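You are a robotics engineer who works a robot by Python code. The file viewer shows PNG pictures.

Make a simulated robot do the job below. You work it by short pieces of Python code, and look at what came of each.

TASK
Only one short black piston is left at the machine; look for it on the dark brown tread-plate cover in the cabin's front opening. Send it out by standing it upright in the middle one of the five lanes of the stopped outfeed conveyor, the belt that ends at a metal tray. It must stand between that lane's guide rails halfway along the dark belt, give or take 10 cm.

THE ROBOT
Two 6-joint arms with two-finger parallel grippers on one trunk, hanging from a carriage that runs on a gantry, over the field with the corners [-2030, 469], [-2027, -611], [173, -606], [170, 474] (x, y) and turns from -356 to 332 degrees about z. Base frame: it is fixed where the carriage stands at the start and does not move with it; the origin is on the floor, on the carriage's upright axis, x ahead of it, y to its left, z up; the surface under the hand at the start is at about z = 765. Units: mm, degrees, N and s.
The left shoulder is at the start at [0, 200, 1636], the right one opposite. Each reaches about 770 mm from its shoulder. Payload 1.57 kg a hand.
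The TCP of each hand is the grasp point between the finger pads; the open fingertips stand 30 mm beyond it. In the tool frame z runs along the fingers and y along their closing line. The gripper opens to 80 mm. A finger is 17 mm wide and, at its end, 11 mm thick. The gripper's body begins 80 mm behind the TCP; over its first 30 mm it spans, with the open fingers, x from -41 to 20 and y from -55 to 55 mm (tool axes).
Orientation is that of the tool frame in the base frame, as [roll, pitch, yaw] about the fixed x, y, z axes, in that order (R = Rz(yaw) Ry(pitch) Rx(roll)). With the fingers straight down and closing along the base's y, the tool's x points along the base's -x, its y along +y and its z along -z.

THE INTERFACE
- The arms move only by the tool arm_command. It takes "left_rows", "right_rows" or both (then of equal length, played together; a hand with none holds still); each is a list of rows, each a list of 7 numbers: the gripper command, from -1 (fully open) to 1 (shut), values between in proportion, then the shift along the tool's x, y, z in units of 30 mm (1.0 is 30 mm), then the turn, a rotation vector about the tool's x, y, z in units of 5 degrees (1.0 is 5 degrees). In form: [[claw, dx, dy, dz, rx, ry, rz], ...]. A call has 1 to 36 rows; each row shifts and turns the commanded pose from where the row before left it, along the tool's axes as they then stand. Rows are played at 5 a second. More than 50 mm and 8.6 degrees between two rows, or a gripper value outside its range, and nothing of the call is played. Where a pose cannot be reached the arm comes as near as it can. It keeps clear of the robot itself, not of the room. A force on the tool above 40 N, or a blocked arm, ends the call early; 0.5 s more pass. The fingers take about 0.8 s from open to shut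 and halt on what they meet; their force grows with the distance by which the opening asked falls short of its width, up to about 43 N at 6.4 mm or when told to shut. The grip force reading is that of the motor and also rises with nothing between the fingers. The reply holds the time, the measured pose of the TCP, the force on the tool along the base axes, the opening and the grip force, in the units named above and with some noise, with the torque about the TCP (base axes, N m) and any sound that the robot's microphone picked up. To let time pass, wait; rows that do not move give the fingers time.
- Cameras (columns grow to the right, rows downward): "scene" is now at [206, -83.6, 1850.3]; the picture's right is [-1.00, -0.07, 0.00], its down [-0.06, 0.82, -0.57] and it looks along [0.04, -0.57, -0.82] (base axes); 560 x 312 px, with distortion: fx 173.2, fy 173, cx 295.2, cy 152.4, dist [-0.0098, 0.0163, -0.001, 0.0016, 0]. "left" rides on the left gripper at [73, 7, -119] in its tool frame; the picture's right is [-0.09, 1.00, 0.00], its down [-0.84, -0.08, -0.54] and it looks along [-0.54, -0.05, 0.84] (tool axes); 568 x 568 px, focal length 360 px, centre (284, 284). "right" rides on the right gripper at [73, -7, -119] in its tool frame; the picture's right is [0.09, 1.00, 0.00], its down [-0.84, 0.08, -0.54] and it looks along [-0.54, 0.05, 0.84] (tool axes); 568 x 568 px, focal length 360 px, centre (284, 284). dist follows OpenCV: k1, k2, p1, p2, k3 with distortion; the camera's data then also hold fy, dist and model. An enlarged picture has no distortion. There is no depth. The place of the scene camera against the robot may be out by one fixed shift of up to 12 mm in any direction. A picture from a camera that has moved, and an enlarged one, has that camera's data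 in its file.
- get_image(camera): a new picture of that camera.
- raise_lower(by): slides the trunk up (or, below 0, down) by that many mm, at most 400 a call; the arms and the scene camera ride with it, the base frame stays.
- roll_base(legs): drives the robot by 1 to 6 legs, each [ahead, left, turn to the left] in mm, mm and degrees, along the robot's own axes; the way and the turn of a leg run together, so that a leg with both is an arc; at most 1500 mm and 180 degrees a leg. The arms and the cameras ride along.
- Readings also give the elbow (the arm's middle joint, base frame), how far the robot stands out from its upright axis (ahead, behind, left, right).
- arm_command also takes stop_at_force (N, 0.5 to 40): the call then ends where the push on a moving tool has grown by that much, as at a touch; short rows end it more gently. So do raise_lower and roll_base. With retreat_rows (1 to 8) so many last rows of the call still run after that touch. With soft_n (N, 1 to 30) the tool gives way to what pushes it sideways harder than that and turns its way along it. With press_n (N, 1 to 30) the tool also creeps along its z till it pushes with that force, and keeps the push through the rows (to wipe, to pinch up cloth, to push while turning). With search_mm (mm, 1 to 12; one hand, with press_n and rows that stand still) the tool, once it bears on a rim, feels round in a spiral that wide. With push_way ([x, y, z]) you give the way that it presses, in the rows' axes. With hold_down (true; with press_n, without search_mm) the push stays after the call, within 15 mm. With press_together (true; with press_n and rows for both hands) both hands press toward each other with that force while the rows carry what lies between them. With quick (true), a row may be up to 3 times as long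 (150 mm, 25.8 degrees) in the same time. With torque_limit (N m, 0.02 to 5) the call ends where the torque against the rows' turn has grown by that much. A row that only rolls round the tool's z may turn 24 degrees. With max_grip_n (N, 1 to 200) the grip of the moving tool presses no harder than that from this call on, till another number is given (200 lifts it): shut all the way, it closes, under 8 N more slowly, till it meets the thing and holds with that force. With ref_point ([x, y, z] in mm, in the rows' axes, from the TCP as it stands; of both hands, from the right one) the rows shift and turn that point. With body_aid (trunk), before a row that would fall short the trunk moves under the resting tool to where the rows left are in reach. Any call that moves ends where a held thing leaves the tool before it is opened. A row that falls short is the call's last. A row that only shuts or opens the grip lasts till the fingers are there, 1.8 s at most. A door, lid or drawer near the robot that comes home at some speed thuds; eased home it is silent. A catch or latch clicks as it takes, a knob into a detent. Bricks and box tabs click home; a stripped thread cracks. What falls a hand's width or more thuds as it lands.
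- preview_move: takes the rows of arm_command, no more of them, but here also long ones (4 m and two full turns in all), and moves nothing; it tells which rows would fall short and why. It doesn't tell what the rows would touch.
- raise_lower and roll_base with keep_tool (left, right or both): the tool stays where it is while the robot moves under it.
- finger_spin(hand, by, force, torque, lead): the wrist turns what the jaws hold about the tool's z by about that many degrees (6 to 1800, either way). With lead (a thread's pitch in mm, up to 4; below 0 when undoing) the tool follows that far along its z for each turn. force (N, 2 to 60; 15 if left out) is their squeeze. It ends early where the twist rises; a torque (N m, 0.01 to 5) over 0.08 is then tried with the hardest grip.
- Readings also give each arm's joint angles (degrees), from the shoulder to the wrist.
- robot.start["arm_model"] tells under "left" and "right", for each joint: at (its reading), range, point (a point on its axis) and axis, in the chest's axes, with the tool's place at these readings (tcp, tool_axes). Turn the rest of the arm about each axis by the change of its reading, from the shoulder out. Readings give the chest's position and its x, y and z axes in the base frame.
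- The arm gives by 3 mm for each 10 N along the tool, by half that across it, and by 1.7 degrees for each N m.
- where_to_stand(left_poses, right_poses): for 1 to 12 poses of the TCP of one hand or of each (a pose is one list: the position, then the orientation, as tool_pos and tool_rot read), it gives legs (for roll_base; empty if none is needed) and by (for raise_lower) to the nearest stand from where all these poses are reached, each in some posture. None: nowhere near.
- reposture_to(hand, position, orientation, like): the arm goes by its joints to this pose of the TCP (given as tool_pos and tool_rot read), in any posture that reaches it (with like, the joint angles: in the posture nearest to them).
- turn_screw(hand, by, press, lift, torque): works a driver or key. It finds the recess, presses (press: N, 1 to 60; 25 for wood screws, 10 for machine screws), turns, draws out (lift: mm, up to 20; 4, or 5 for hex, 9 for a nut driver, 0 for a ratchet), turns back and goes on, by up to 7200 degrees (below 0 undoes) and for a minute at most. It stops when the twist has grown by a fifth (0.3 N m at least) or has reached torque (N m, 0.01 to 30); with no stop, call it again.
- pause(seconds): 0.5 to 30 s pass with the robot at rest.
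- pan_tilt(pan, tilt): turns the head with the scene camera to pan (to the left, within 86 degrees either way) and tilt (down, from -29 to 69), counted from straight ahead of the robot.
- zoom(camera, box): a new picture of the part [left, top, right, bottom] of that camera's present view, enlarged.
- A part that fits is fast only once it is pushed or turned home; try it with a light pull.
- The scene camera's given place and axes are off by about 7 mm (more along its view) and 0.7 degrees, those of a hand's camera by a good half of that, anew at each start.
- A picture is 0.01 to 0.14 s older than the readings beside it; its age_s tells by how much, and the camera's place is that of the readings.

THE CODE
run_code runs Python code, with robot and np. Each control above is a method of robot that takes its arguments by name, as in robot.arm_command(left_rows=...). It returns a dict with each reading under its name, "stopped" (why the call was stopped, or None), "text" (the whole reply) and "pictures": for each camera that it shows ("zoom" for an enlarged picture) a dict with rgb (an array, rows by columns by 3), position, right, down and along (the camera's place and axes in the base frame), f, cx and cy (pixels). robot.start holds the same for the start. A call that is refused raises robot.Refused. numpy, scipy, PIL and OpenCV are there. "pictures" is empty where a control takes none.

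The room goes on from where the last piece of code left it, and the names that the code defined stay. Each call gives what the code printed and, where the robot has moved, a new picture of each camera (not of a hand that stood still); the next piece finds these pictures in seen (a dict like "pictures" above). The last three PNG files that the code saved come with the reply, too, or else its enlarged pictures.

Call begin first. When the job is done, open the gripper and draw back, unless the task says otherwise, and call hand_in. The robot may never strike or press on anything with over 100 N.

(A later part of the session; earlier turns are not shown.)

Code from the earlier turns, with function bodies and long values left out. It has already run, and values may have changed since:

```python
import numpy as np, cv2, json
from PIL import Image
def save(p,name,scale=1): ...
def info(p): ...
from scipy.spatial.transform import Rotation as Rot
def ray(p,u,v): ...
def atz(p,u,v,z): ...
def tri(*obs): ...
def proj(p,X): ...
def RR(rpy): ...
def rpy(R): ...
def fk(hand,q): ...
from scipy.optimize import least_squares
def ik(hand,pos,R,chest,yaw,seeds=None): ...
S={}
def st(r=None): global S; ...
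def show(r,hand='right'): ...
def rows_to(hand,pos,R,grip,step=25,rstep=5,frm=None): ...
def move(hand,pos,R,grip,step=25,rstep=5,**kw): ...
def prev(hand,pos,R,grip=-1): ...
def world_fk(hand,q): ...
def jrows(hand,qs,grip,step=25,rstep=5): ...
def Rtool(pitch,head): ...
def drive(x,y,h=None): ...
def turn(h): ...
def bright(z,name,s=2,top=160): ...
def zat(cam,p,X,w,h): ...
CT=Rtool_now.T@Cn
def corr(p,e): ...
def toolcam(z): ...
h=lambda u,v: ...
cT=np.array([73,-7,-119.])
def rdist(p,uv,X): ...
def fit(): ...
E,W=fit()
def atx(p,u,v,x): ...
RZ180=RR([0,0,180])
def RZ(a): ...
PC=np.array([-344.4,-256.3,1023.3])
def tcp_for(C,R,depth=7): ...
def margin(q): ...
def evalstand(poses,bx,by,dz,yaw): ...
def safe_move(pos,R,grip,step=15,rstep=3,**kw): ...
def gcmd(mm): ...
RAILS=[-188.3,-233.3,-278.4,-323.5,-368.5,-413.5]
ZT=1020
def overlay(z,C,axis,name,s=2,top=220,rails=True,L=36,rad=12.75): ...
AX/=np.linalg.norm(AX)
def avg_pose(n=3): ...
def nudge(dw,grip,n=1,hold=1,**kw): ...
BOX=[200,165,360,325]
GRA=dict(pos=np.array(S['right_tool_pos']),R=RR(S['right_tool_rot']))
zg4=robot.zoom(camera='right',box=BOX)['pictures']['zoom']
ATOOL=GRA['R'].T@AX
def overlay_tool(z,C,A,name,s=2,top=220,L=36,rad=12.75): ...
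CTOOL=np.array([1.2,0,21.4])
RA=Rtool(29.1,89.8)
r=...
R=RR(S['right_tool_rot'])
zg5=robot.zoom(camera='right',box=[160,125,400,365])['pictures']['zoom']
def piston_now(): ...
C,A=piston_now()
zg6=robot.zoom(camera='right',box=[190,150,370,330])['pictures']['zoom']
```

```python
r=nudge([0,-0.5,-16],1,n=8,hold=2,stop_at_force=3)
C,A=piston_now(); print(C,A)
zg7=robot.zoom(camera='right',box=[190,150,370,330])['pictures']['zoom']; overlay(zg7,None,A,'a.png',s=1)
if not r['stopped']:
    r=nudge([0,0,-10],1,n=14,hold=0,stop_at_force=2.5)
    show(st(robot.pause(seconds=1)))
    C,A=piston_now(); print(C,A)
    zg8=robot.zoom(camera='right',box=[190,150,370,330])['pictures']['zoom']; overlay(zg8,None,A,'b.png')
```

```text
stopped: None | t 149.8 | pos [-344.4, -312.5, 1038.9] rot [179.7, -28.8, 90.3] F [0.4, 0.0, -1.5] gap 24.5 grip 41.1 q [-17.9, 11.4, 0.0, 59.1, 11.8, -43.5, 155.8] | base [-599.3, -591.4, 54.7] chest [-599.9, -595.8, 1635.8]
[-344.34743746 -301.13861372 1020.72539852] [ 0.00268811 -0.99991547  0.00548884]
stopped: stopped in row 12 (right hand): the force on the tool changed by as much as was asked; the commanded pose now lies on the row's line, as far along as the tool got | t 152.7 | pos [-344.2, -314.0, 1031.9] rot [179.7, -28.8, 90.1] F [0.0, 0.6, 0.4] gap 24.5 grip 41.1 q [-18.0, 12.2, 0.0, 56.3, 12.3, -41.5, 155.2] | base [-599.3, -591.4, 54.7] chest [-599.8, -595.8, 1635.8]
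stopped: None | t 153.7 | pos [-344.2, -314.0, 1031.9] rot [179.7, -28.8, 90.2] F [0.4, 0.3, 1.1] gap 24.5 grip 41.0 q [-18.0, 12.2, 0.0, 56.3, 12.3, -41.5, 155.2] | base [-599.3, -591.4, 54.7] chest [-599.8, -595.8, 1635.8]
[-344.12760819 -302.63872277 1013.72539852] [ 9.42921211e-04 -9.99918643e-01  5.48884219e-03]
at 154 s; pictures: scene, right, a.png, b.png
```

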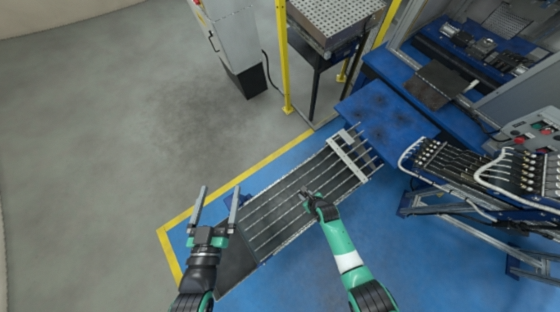

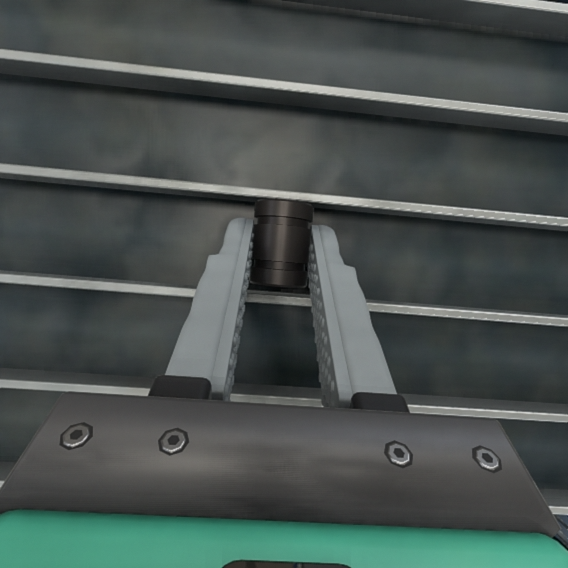

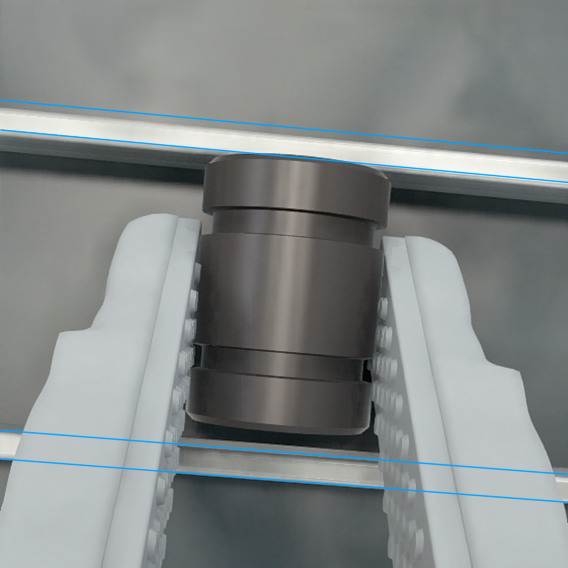

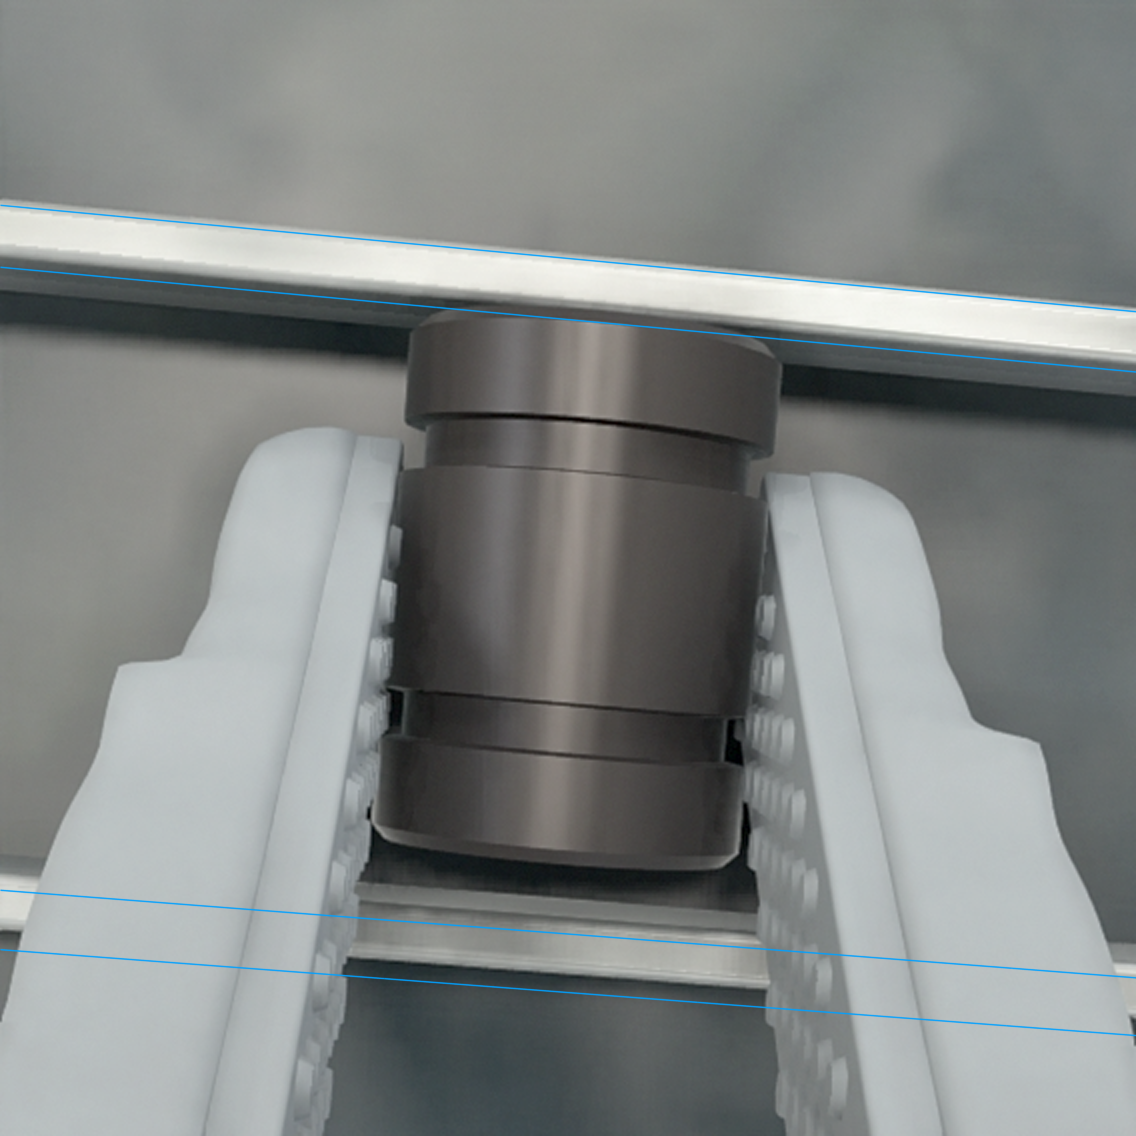

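```python
show(st(robot.arm_command(right_rows=[[gcmd(29),0,0,0,0,0,0]]*3)))
st(robot.pause(seconds=1.5))
z=robot.zoom(camera='right',box=[190,150,370,330])['pictures']['zoom']; bright(z,'a.png',1,220)
show(st(robot.arm_command(right_rows=[[gcmd(44),0,0,0,0,0,0]]*3)))
st(robot.pause(seconds=1.5))
zh1=robot.zoom(camera='right',box=[190,150,370,330])['pictures']['zoom']; bright(zh1,'b.png',1,220)
nudge([0,0,42],gcmd(44),n=8,hold=2)
st(robot.pause(seconds=2))
p=robot.get_image(camera='right')['pictures']['right']
PL=np.array([-344.5,-301,1013.7])
zh2=zat('right',p,PL,150,150); overlay(zh2,PL,[0,1,0],'c.png')
```

```text
stopped: None | t 155.3 | pos [-346.7, -312.5, 1032.1] rot [179.7, -28.8, 89.8] F [-0.3, -0.2, 0.6] gap 28.5 grip 0.1 q [-18.2, 12.1, 0.0, 56.5, 11.8, -41.4, 156.3] | base [-599.3, -591.4, 54.7] chest [-599.9, -595.8, 1635.8]
stopped: None | t 158.0 | pos [-345.1, -312.7, 1032.4] rot [179.7, -28.8, 89.8] F [0.8, -0.1, 0.2] gap 43.8 grip 0.0 q [-18.3, 11.8, 0.0, 56.8, 11.7, -41.5, 156.4] | base [-599.3, -591.4, 54.7] chest [-599.9, -595.8, 1635.8]
stopped: None | t 161.6 | pos [-344.9, -314.1, 1075.0] rot [179.7, -28.7, 89.8] F [0.0, 0.2, -0.5] gap 43.8 grip 0.1 q [-18.1, 7.8, 0.0, 73.4, 9.7, -53.8, 159.3] | base [-599.3, -591.4, 54.7] chest [-599.9, -595.8, 1635.8]
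at 164 s; pictures: scene, right, a.png, b.png, c.png
```

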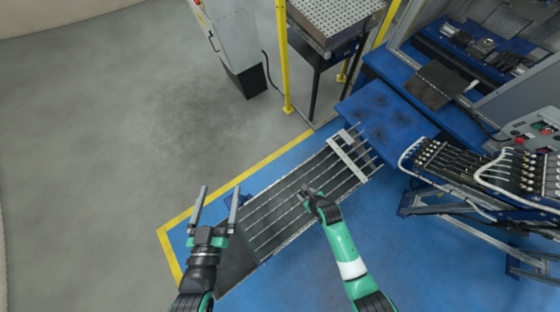

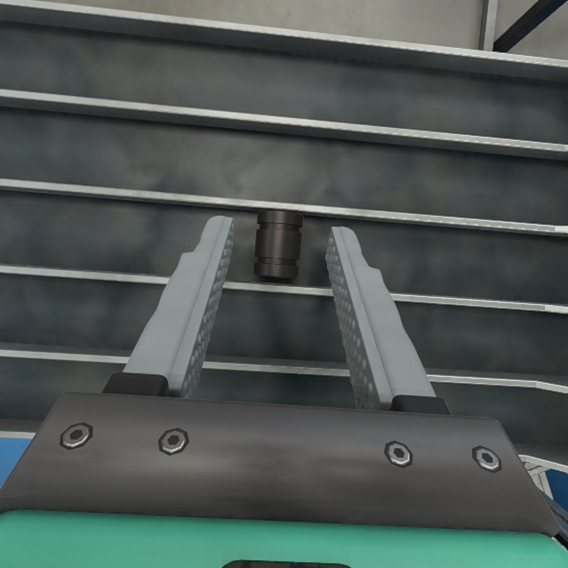

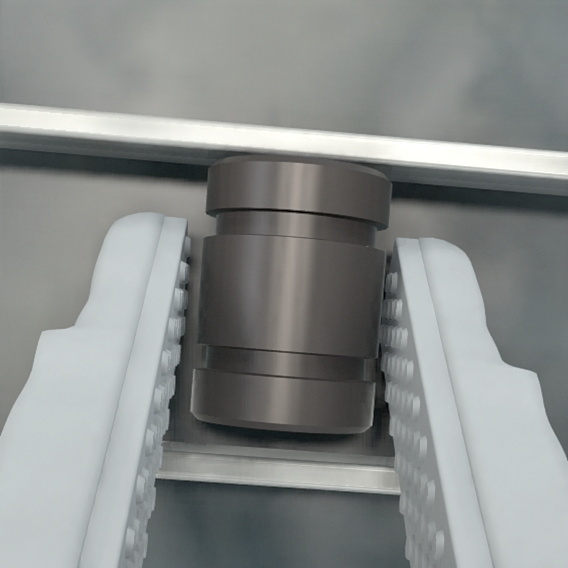

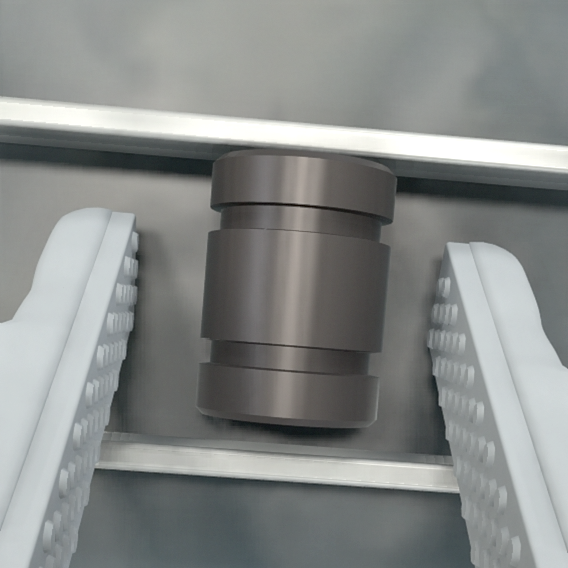

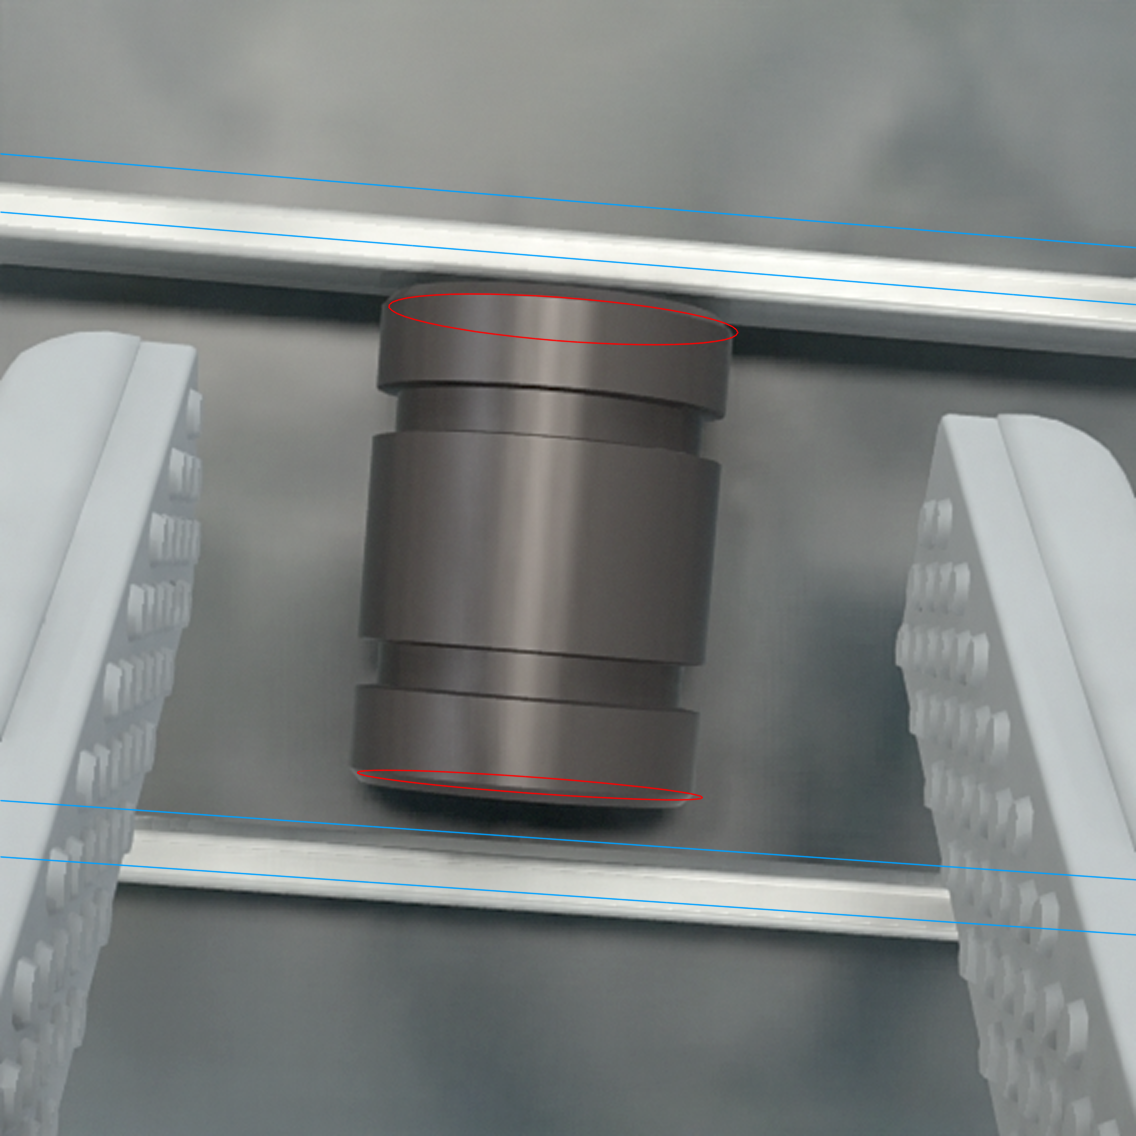

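```python
RB=Rtool(45,-90.2); RBt=RB@RZ180
GB=np.array([-345,-287.3,1030.7])
posesB=[(GB,RBt),(GB+[0,0,45],RBt),(GB+[0,0,80],RBt),(GB+[0,0,45],RB),(GB,RB)]
for sx,sy in ((-345+70,100),(-345+90,110),(-345-90,110)):
    o=evalstand(posesB,sx+200,sy,0,-90)
    print(sx+200,sy); [print('    ',q) for q in o]
```

```text
-75 100
     [17.0, 3.4, 0.0, 56.8, 36.4, -20.2, 133.3]
     [17.0, -2.1, 0.0, 76.1, 22.6, -32.2, 148.5]
     [17.0, -4.5, 0.0, 87.6, 18.3, -40.8, 153.9]
     [17.0, -2.1, 0.0, 76.0, 22.6, -32.2, -31.5]
     [17.0, 3.4, 0.0, 56.8, 36.5, -20.2, -46.8]
-55 110
     [20.7, 7.0, 0.0, 52.0, 43.0, -21.3, 124.3]
     [20.7, 1.0, 0.0, 72.5, 26.8, -33.3, 142.3]
     [20.7, -1.5, 0.0, 84.3, 21.8, -41.8, 148.6]
     [20.7, 1.0, 0.0, 72.4, 26.8, -33.2, -37.7]
     [20.7, 7.0, 0.0, 52.0, 43.0, -21.3, -55.8]
-235 110
     [-20.7, 7.1, 0.0, 51.9, -43.5, -21.5, -123.4]
     [-20.7, 1.0, 0.0, 72.4, -27.3, -33.5, -141.6]
     [-20.7, -1.5, 0.0, 84.3, -22.2, -42.0, -148.0]
     [-20.7, 1.0, 0.0, 72.4, -27.3, -33.4, 38.4]
     [-20.7, 7.1, 0.0, 51.9, -43.6, -21.5, 56.6]
at 164 s; pictures: none, as the robot has not moved
```

```python
r=safe_move([-345,-320,1125],Rtool(44,89.8)@RZ180,gcmd(44),step=12,rstep=3)
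rows=jrows('right',[[0,-30,0,120,0,-44,155]],gcmd(44))
t=robot.preview_move(right_rows=rows)['text']; print(t)
if r and 'every row' in t:
    r=st(robot.arm_command(right_rows=rows)); show(r)
    if not r['stopped']: r=turn(-90)
    if not r['stopped']: r=drive(-85,100)
```

```text
stopped: None | t 165.4 | pos [-345.7, -321.0, 1124.3] rot [180.0, -43.9, 90.0] F [0.5, 0.9, 0.1] gap 43.8 grip 0.0 q [-14.3, -2.9, 0.0, 89.7, 20.0, -46.7, 150.5] | base [-599.3, -591.4, 54.7] chest [-599.9, -595.8, 1635.8]
every row is in reach
stopped: None | t 167.5 | pos [-277.2, -485.8, 1167.5] rot [156.5, -40.9, 88.5] F [-0.1, 0.1, -0.6] gap 43.8 grip 0.1 q [0.2, -29.9, 0.0, 119.8, 0.5, -43.6, 154.7] | base [-599.3, -591.4, 54.7] chest [-599.9, -595.8, 1635.8]
stopped: None | t 173.6 | pos [-782.0, -880.5, 1166.5] rot [156.4, -41.1, -53.1] F [-0.2, -0.1, -0.7] gap 43.8 grip 0.0 q [0.1, -30.0, 0.0, 119.7, 0.4, -43.6, 154.8] | base [-596.2, -591.7, -86.9] chest [-599.9, -595.8, 1635.8]
stopped: None | t 178.2 | pos [-274.8, -178.7, 1165.7] rot [156.4, -40.9, -52.6] F [0.1, -0.8, -0.5] gap 43.8 grip 0.0 q [0.1, -29.9, 0.0, 119.7, 0.3, -43.6, 154.9] | base [-94.3, 102.0, -86.4] chest [-93.2, 107.9, 1635.0]
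at 178 s; pictures: scene, right, left
```

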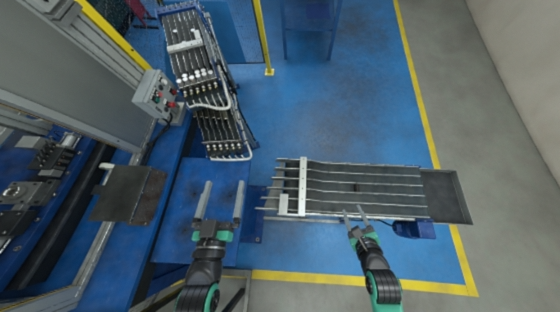

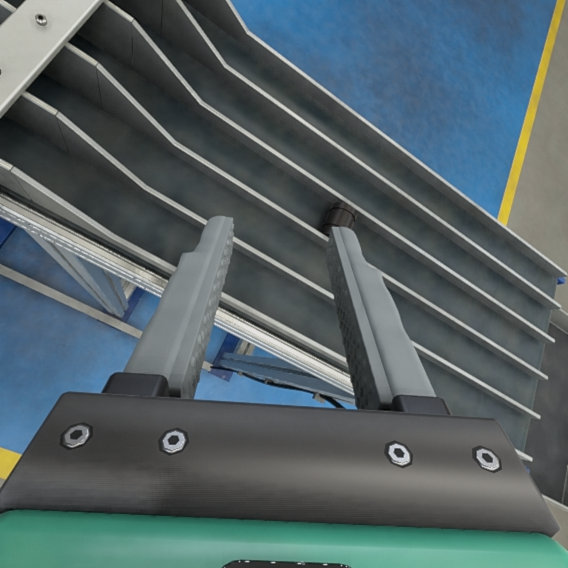

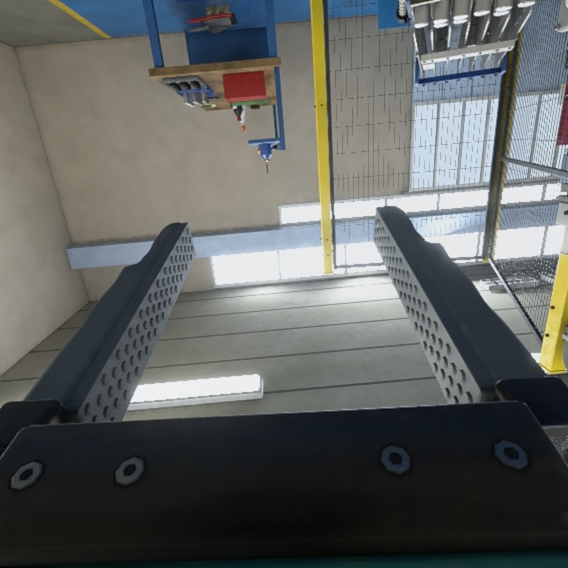

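```python
o=evalstand(posesB,*S['chest position'][:2],0,S['robot x, y, heading'][2]); [print('    ',q) for q in o]
r=safe_move(GB+[0,0,80],RBt,gcmd(46),step=12,rstep=3)
if r and not r['stopped']: r=safe_move(GB+[0,0,35],RBt,gcmd(46),step=8,rstep=2)
PL=np.array([-345.5,-299.6,1013.7])
p=robot.get_image(camera='right')['pictures']['right']
zi1=zat('right',p,PL,170,170); overlay(zi1,PL,[0,1,0],'a.png')
```

```text
[16.7, 1.4, 0.0, 59.3, 29.5, -18.7, 142.6]
     [16.7, -3.9, 0.0, 78.0, 17.8, -31.0, 155.4]
     [16.7, -6.2, 0.0, 89.4, 14.3, -39.7, 159.7]
     [16.7, -3.9, 0.0, 77.9, 17.9, -31.0, -24.7]
     [16.7, 1.4, 0.0, 59.3, 29.6, -18.7, -37.5]
stopped: None | t 181.0 | pos [-344.7, -287.2, 1111.6] rot [180.0, -45.1, -90.3] F [0.7, 0.5, -1.1] gap 45.7 grip 0.1 q [16.6, -6.2, 0.0, 89.6, 14.3, -39.9, 159.8] | base [-94.1, 102.2, -86.4] chest [-93.0, 108.1, 1635.0]
stopped: None | t 182.7 | pos [-345.3, -284.0, 1064.7] rot [180.0, -45.1, -90.3] F [0.0, -0.2, -0.4] gap 45.7 grip 0.0 q [16.8, -3.1, 0.0, 74.3, 19.8, -28.2, 153.2] | base [-94.1, 102.2, -86.4] chest [-93.0, 108.1, 1635.0]
at 183 s; pictures: scene, right, a.png
```

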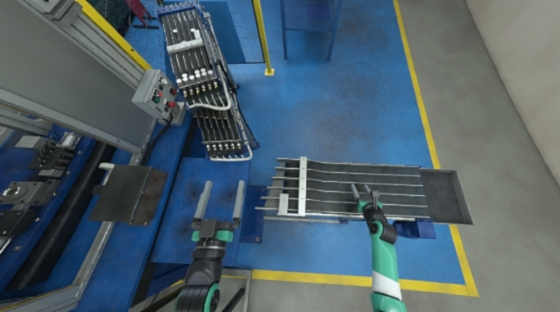

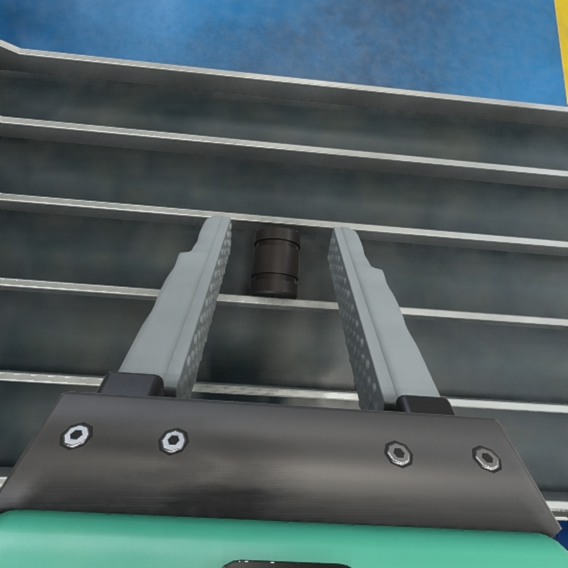

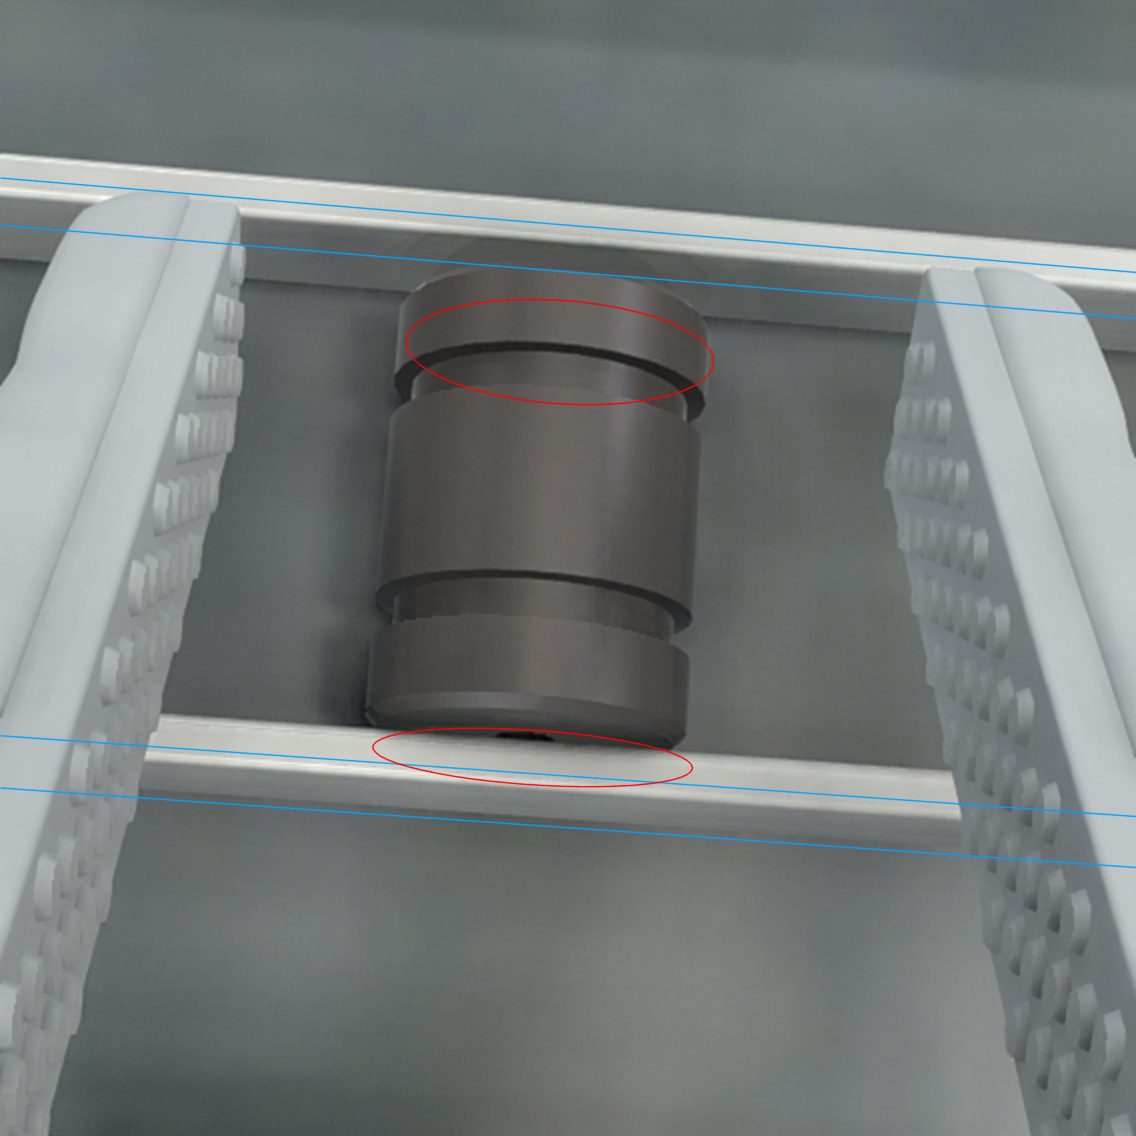

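```python
from scipy.ndimage import map_coordinates, gaussian_filter1d
def rail_fix(verbose=True,name='a.png',xs=None):
    g=robot.zoom(camera='right',box=[0,0,568,568])
    p=robot.get_image(camera='right')['pictures']['right']
    c=corr(p,E); im=np.asarray(p['rgb']).astype(float).mean(2); o=np.array(c['position'])
    Cw=np.array([p['right'],p['down'],p['along']]).T; Rt=Cw@CT.T; tp=np.array(p['position'])-Rt@cT
    obs=[]
    for y in RAILS:
        sg=-1 if y<o[1] else 1
        for x in o[0]+np.array([-120,-105,-90,-75,-60,60,75,90,105,120]):
            if x>-200: continue
            ts=np.arange(-5,5.01,0.1)
            uv=np.array([proj(c,[x,y+sg*(2+t),ZT]) for t in ts])
            if uv.min()<3 or uv.max()>564 or uv[:,1].max()>365: continue
            m=uv.mean(0)
            if m[1]>205 and abs(m[0]-280)<85+(m[1]-205)*0.55: continue
            pr=np.mean([map_coordinates(im,[uv[:,1]-.5+k*0.07,uv[:,0]-.5+k],order=1) for k in (-2,-1,0,1,2)],0)
            d=gaussian_filter1d(pr,3,order=1); i=np.argmin(d)
            if 5<i<len(ts)-6 and -d[i]>2: obs.append((y+sg*2,uv[i]))
    def f(v):
        Rx=Rot.from_euler('xyz',[v[2],v[3],v[4]],degrees=True).as_matrix(); out=[]
        for y,uv in obs:
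            oo,d=ray(c,*uv); oo=tp+Rx@(oo-tp)+[0,v[0],v[1]]; d=Rx@d
            n=np.array([0,-d[2],d[1]]); n/=np.linalg.norm(n)
            out.append((np.array([0,y,ZT])-oo)@n/0.3)
        return np.r_[out,v[2:]/0.3,v[:2]/5]
    s=least_squares(f,np.zeros(5),loss='soft_l1')
    T=tp+[0,s.x[0],s.x[1]]; Rf=Rot.from_euler('xyz',s.x[2:],degrees=True).as_matrix()@Rt
    if verbose: print('n',len(obs),'rails',sorted({round(y) for y,_ in obs}),'rms mm',round(0.3*np.sqrt(np.mean(s.fun[:-5]**2)),2),'reading',np.round(tp,1),'fixed TCP',np.round(T,1),'rot',np.round(rpy(Rf),2))
    return T,Rf
def fixcam(z,T,Rf):
    q=dict(z); q['position']=T+Rf@cT; q['right'],q['down'],q['along']=(Rf@CT).T; return q
T,Rf=rail_fix(); T,Rf=rail_fix()
overlay(fixcam(zi1,T,Rf),PL,[0,1,0],'a.png')
```

```text
n 38 rails [-416, -370, -326, -280] rms mm 0.06 reading [-345.5 -285.  1066.1] fixed TCP [-345.5 -282.4 1067.6] rot [179.74 -45.13 -89.85]
n 38 rails [-416, -370, -326, -280] rms mm 0.06 reading [-345.5 -285.  1066.1] fixed TCP [-345.5 -282.4 1067.6] rot [179.75 -45.13 -89.85]
at 183 s; pictures: a.png
```

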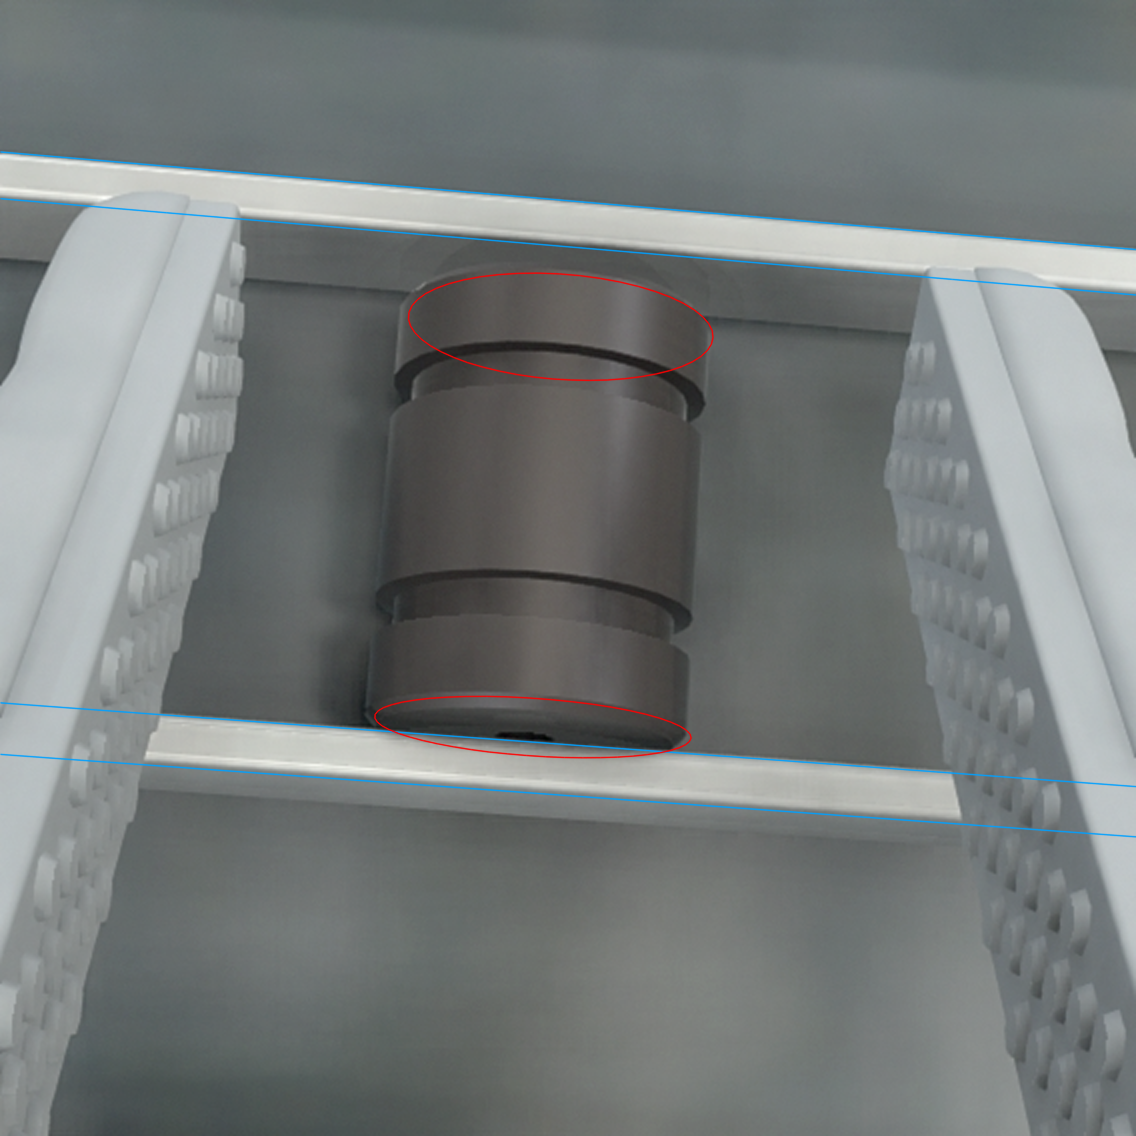

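```python
PL=np.array([-345.1,-299.8,1013.7]); GB=np.array([-345.1,-287.5,1030.9])
r=nudge(GB+[0,0,10]-T,gcmd(46),n=7,hold=2,stop_at_force=3)
T,Rf=rail_fix()
if not r['stopped']:
    d=GB-T; d[0]=0
    r=nudge(d,gcmd(46),n=7,hold=2,stop_at_force=3)
    T,Rf=rail_fix()
z=robot.zoom(camera='right',box=[190,160,370,340])['pictures']['zoom']; overlay(fixcam(z,T,Rf),PL,[0,1,0],'a.png')
```

```text
stopped: None | t 184.8 | pos [-345.5, -292.0, 1039.0] rot [180.0, -45.1, -90.3] F [0.1, 0.0, -1.1] gap 45.7 grip 0.0 q [16.3, 1.3, 0.0, 61.7, 26.1, -20.5, 146.5] | base [-94.1, 102.2, -86.4] chest [-93.0, 108.1, 1635.0]
n 37 rails [-416, -370, -326, -280] rms mm 0.04 reading [-344.  -291.9 1038.3] fixed TCP [-344.  -288.2 1040.8] rot [179.75 -45.07 -89.84]
stopped: None | t 186.8 | pos [-344.2, -290.0, 1027.1] rot [179.9, -45.1, -90.2] F [0.3, 0.3, 2.0] gap 45.7 grip 0.1 q [16.2, 2.4, 0.0, 57.5, 30.2, -17.7, 142.1] | base [-94.1, 102.2, -86.4] chest [-93.0, 108.1, 1635.0]
n 33 rails [-416, -370, -326, -280] rms mm 0.04 reading [-344.3 -289.7 1030. ] fixed TCP [-344.3 -286.6 1031.6] rot [179.66 -45.13 -89.81]
at 187 s; pictures: scene, right, a.png
```

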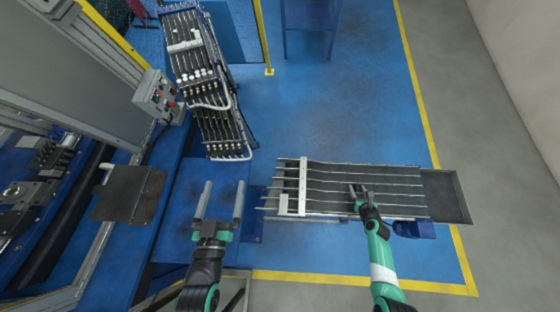

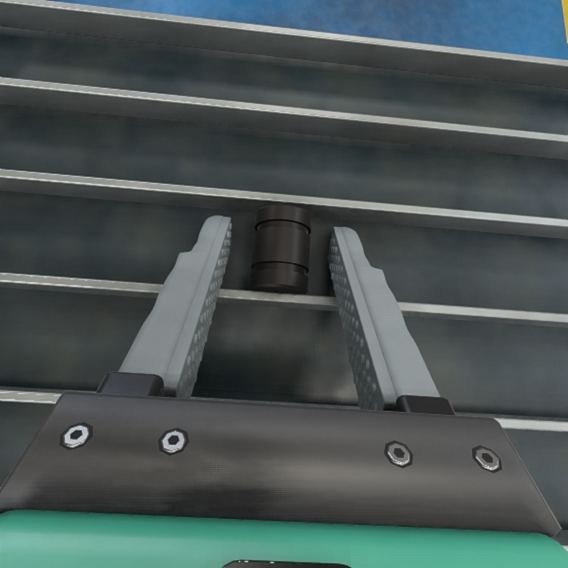

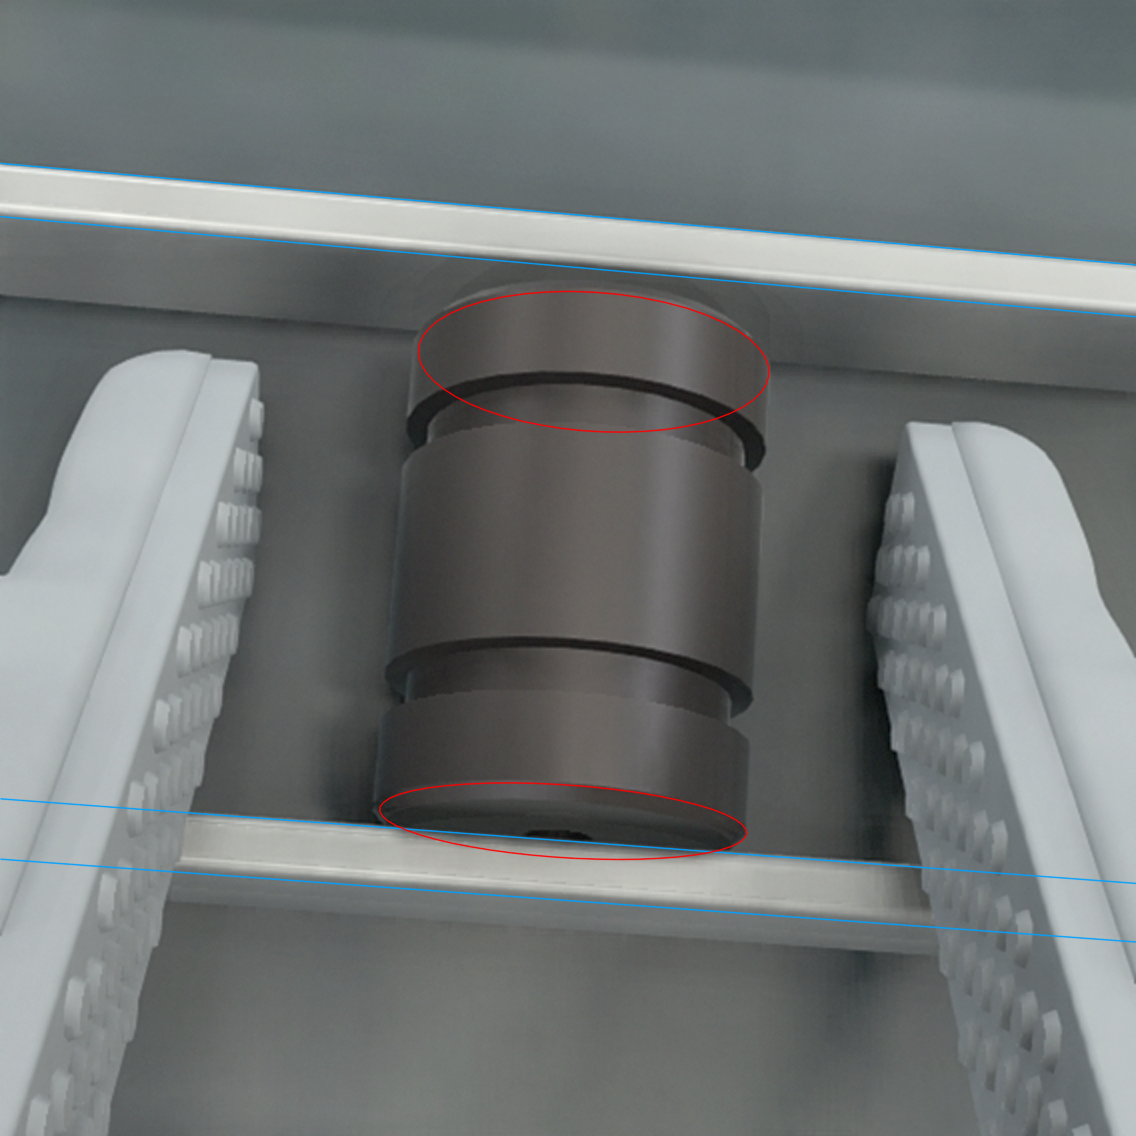

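```python
show(st(robot.pause(seconds=2))); print(S['right_torque'])
if S['right_contact_force'][2]>0.8:
    nudge([0,-0.5,1.2],gcmd(46),n=1,hold=2)
    show(st(robot.pause(seconds=2))); print(S['right_torque'])
    T,Rf=rail_fix()
```

```text
stopped: None | t 188.8 | pos [-344.2, -290.0, 1027.1] rot [179.9, -45.1, -90.2] F [0.1, 0.3, 1.8] gap 45.7 grip 0.0 q [16.2, 2.3, 0.0, 57.6, 30.2, -17.7, 142.1] | base [-94.1, 102.2, -86.4] chest [-93.0, 108.1, 1635.0]
[0.0, 0.05, -0.01]
stopped: None | t 189.5 | pos [-344.5, -290.1, 1027.1] rot [-179.9, -45.0, -90.2] F [3.0, 2.2, 4.2] gap 45.5 grip 0.0 q [16.4, 2.4, 0.0, 57.6, 30.2, -18.0, 142.0] | base [-94.1, 102.2, -86.4] chest [-92.8, 108.2, 1635.0]
stopped: None | t 191.5 | pos [-344.7, -290.1, 1027.1] rot [-179.9, -45.0, -90.2] F [1.4, 2.3, 4.1] gap 45.5 grip 0.0 q [16.4, 2.4, 0.0, 57.6, 30.2, -18.1, 142.0] | base [-94.1, 102.2, -86.4] chest [-92.9, 108.2, 1635.0]
[-0.03, 0.01, 0.0]
n 32 rails [-416, -370, -326, -280] rms mm 0.04 reading [-344.3 -289.1 1028.3] fixed TCP [-344.3 -286.7 1031.8] rot [179.7  -44.96 -89.81]
at 192 s; pictures: scene, 232_zoom.png
```

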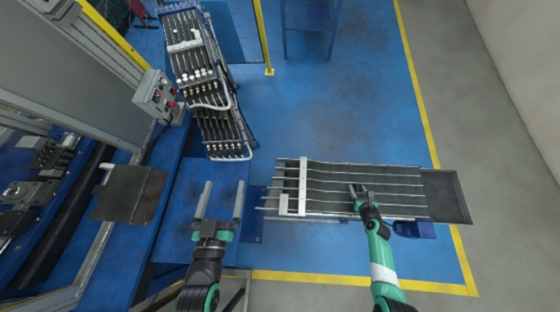

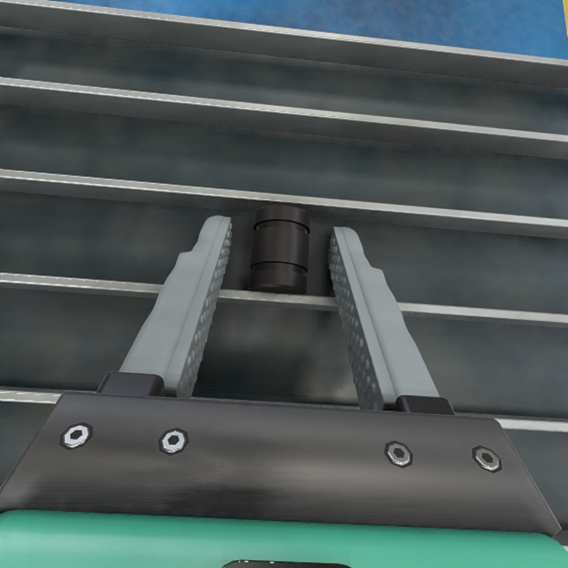

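```python
nudge([0,0,3.0],gcmd(46),n=2,hold=2)
show(st(robot.pause(seconds=1.5))); print(S['right_torque'])
T,Rf=rail_fix()
z=robot.zoom(camera='right',box=[190,160,370,340])['pictures']['zoom']; overlay(fixcam(z,T,Rf),PL+[0,0,3],[0,1,0],'a.png')
```

```text
stopped: None | t 192.4 | pos [-344.9, -291.0, 1032.1] rot [-179.8, -45.1, -90.3] F [0.7, 0.1, -0.1] gap 45.5 grip 0.0 q [16.4, 2.0, 0.0, 59.2, 28.5, -19.0, 143.8] | base [-94.1, 102.2, -86.4] chest [-93.0, 108.1, 1635.0]
stopped: None | t 193.9 | pos [-344.8, -290.9, 1032.1] rot [-179.8, -45.1, -90.3] F [-0.7, 0.1, 0.0] gap 45.5 grip 0.0 q [16.3, 2.0, 0.0, 59.1, 28.6, -19.0, 143.8] | base [-94.1, 102.2, -86.4] chest [-93.0, 108.1, 1635.0]
[-0.02, 0.03, 0.01]
n 36 rails [-416, -370, -326, -280] rms mm 0.05 reading [-346.4 -289.7 1033.2] fixed TCP [-346.4 -287.6 1035.3] rot [179.76 -45.04 -89.86]
at 194 s; pictures: scene, right, a.png
```

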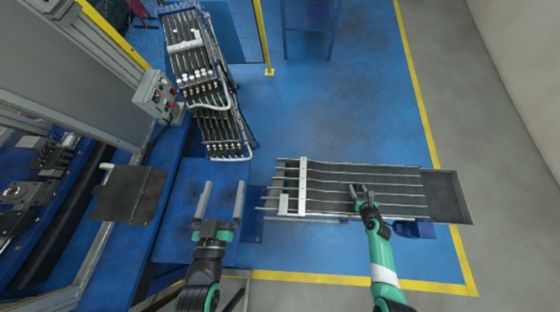

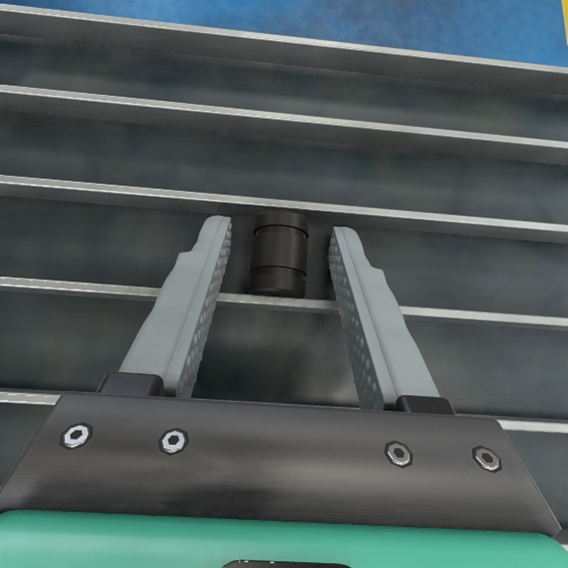

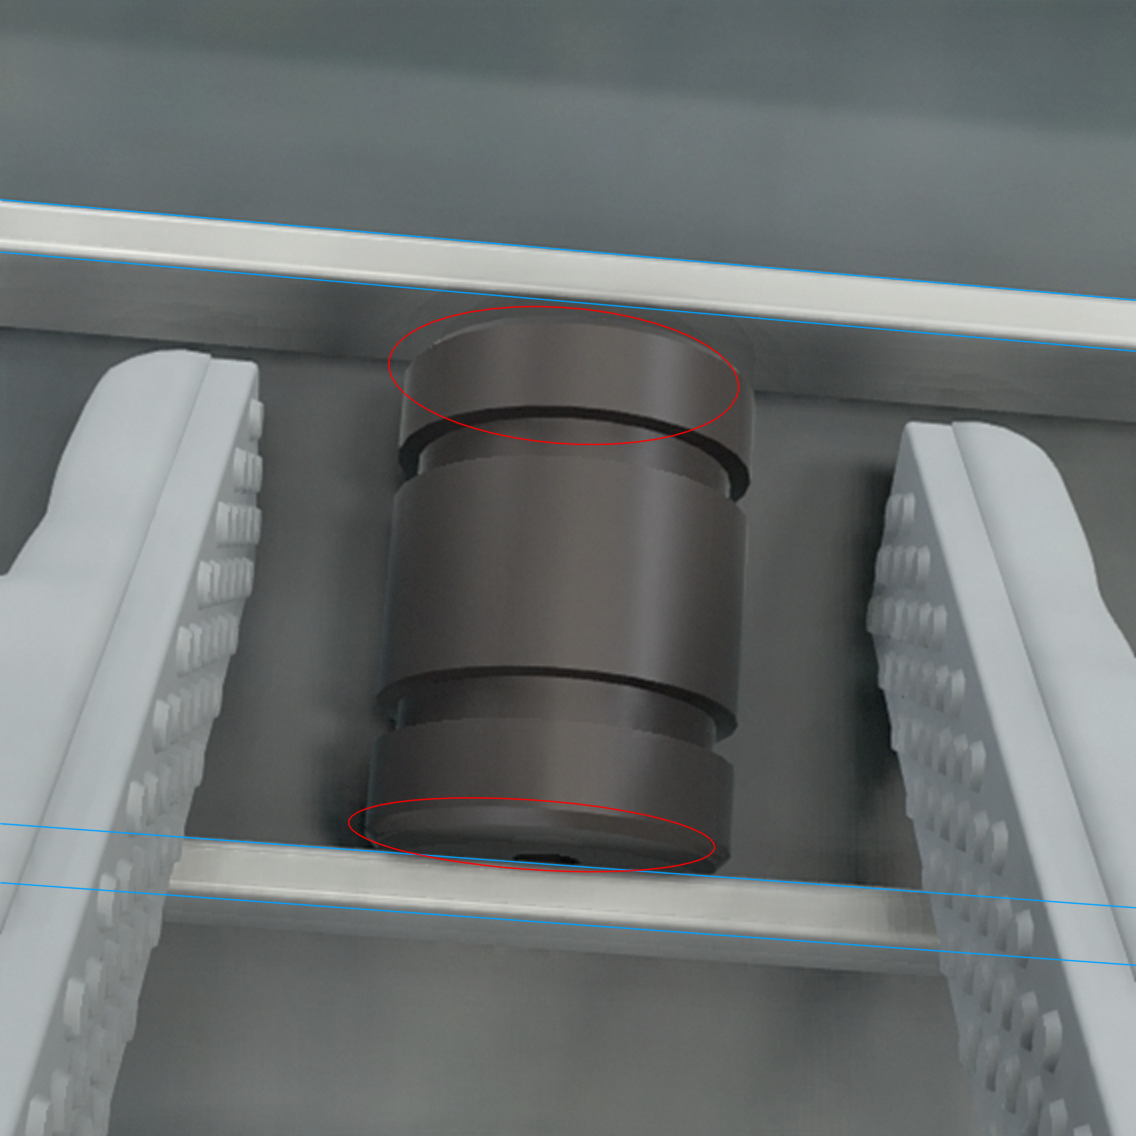

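```python
nudge([0,2.0,-1.0],gcmd(34),n=2,hold=3)
show(st(robot.pause(seconds=1)))
T,Rf=rail_fix()
if abs(S['right_contact_force'][2])<1.2:
    show(st(robot.arm_command(right_rows=[[1,0,0,0,0,0,0]]*4,max_grip_n=12)))
    show(st(robot.arm_command(right_rows=[[1,0,0,0,0,0,0]]*4,max_grip_n=200)))
    show(st(robot.pause(seconds=1)))
    T,Rf=rail_fix(); TB,RfB=T.copy(),Rf.copy()
z=robot.zoom(camera='right',box=[190,160,370,340])['pictures']['zoom']; overlay(fixcam(z,T,Rf),[T[0],-299.2,1017],[0,1,0],'a.png')
```

```text
stopped: None | t 195.0 | pos [-345.2, -289.1, 1033.3] rot [-179.8, -45.1, -90.3] F [-0.9, 0.5, 0.0] gap 33.6 grip 0.1 q [16.5, 1.6, 0.0, 59.7, 28.7, -19.1, 143.6] | base [-94.1, 102.2, -86.4] chest [-93.0, 108.1, 1635.0]
stopped: None | t 196.0 | pos [-345.1, -289.2, 1033.4] rot [-179.8, -45.1, -90.3] F [-0.7, 0.5, -0.3] gap 33.6 grip 0.0 q [16.5, 1.6, 0.0, 59.7, 28.7, -19.1, 143.6] | base [-94.1, 102.2, -86.4] chest [-93.0, 108.1, 1635.0]
n 34 rails [-416, -370, -326, -280] rms mm 0.04 reading [-345.7 -289.2 1032.6] fixed TCP [-345.7 -285.6 1035.3] rot [179.74 -45.07 -89.84]
stopped: None | t 197.8 | pos [-345.1, -289.2, 1033.4] rot [-179.8, -45.1, -90.3] F [0.7, 0.2, 0.0] gap 25.0 grip 12.1 q [16.5, 1.6, 0.0, 59.7, 28.6, -19.1, 143.7] | base [-94.1, 102.2, -86.4] chest [-93.0, 108.1, 1635.0]
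stopped: None | t 198.7 | pos [-345.1, -289.2, 1033.4] rot [-179.8, -45.1, -90.3] F [0.7, -0.3, -1.0] gap 24.7 grip 41.7 q [16.5, 1.6, 0.0, 59.7, 28.6, -19.1, 143.7] | base [-94.1, 102.2, -86.4] chest [-93.0, 108.1, 1635.0]
stopped: None | t 199.7 | pos [-345.1, -289.2, 1033.4] rot [-179.8, -45.1, -90.3] F [0.5, -0.3, 0.1] gap 24.3 grip 40.8 q [16.5, 1.6, 0.0, 59.7, 28.6, -19.1, 143.7] | base [-94.1, 102.2, -86.4] chest [-93.0, 108.1, 1635.0]
n 34 rails [-416, -370, -326, -280] rms mm 0.04 reading [-345.7 -289.2 1032.6] fixed TCP [-345.7 -285.6 1035.3] rot [179.71 -45.06 -89.82]
at 200 s; pictures: scene, right, a.png
```

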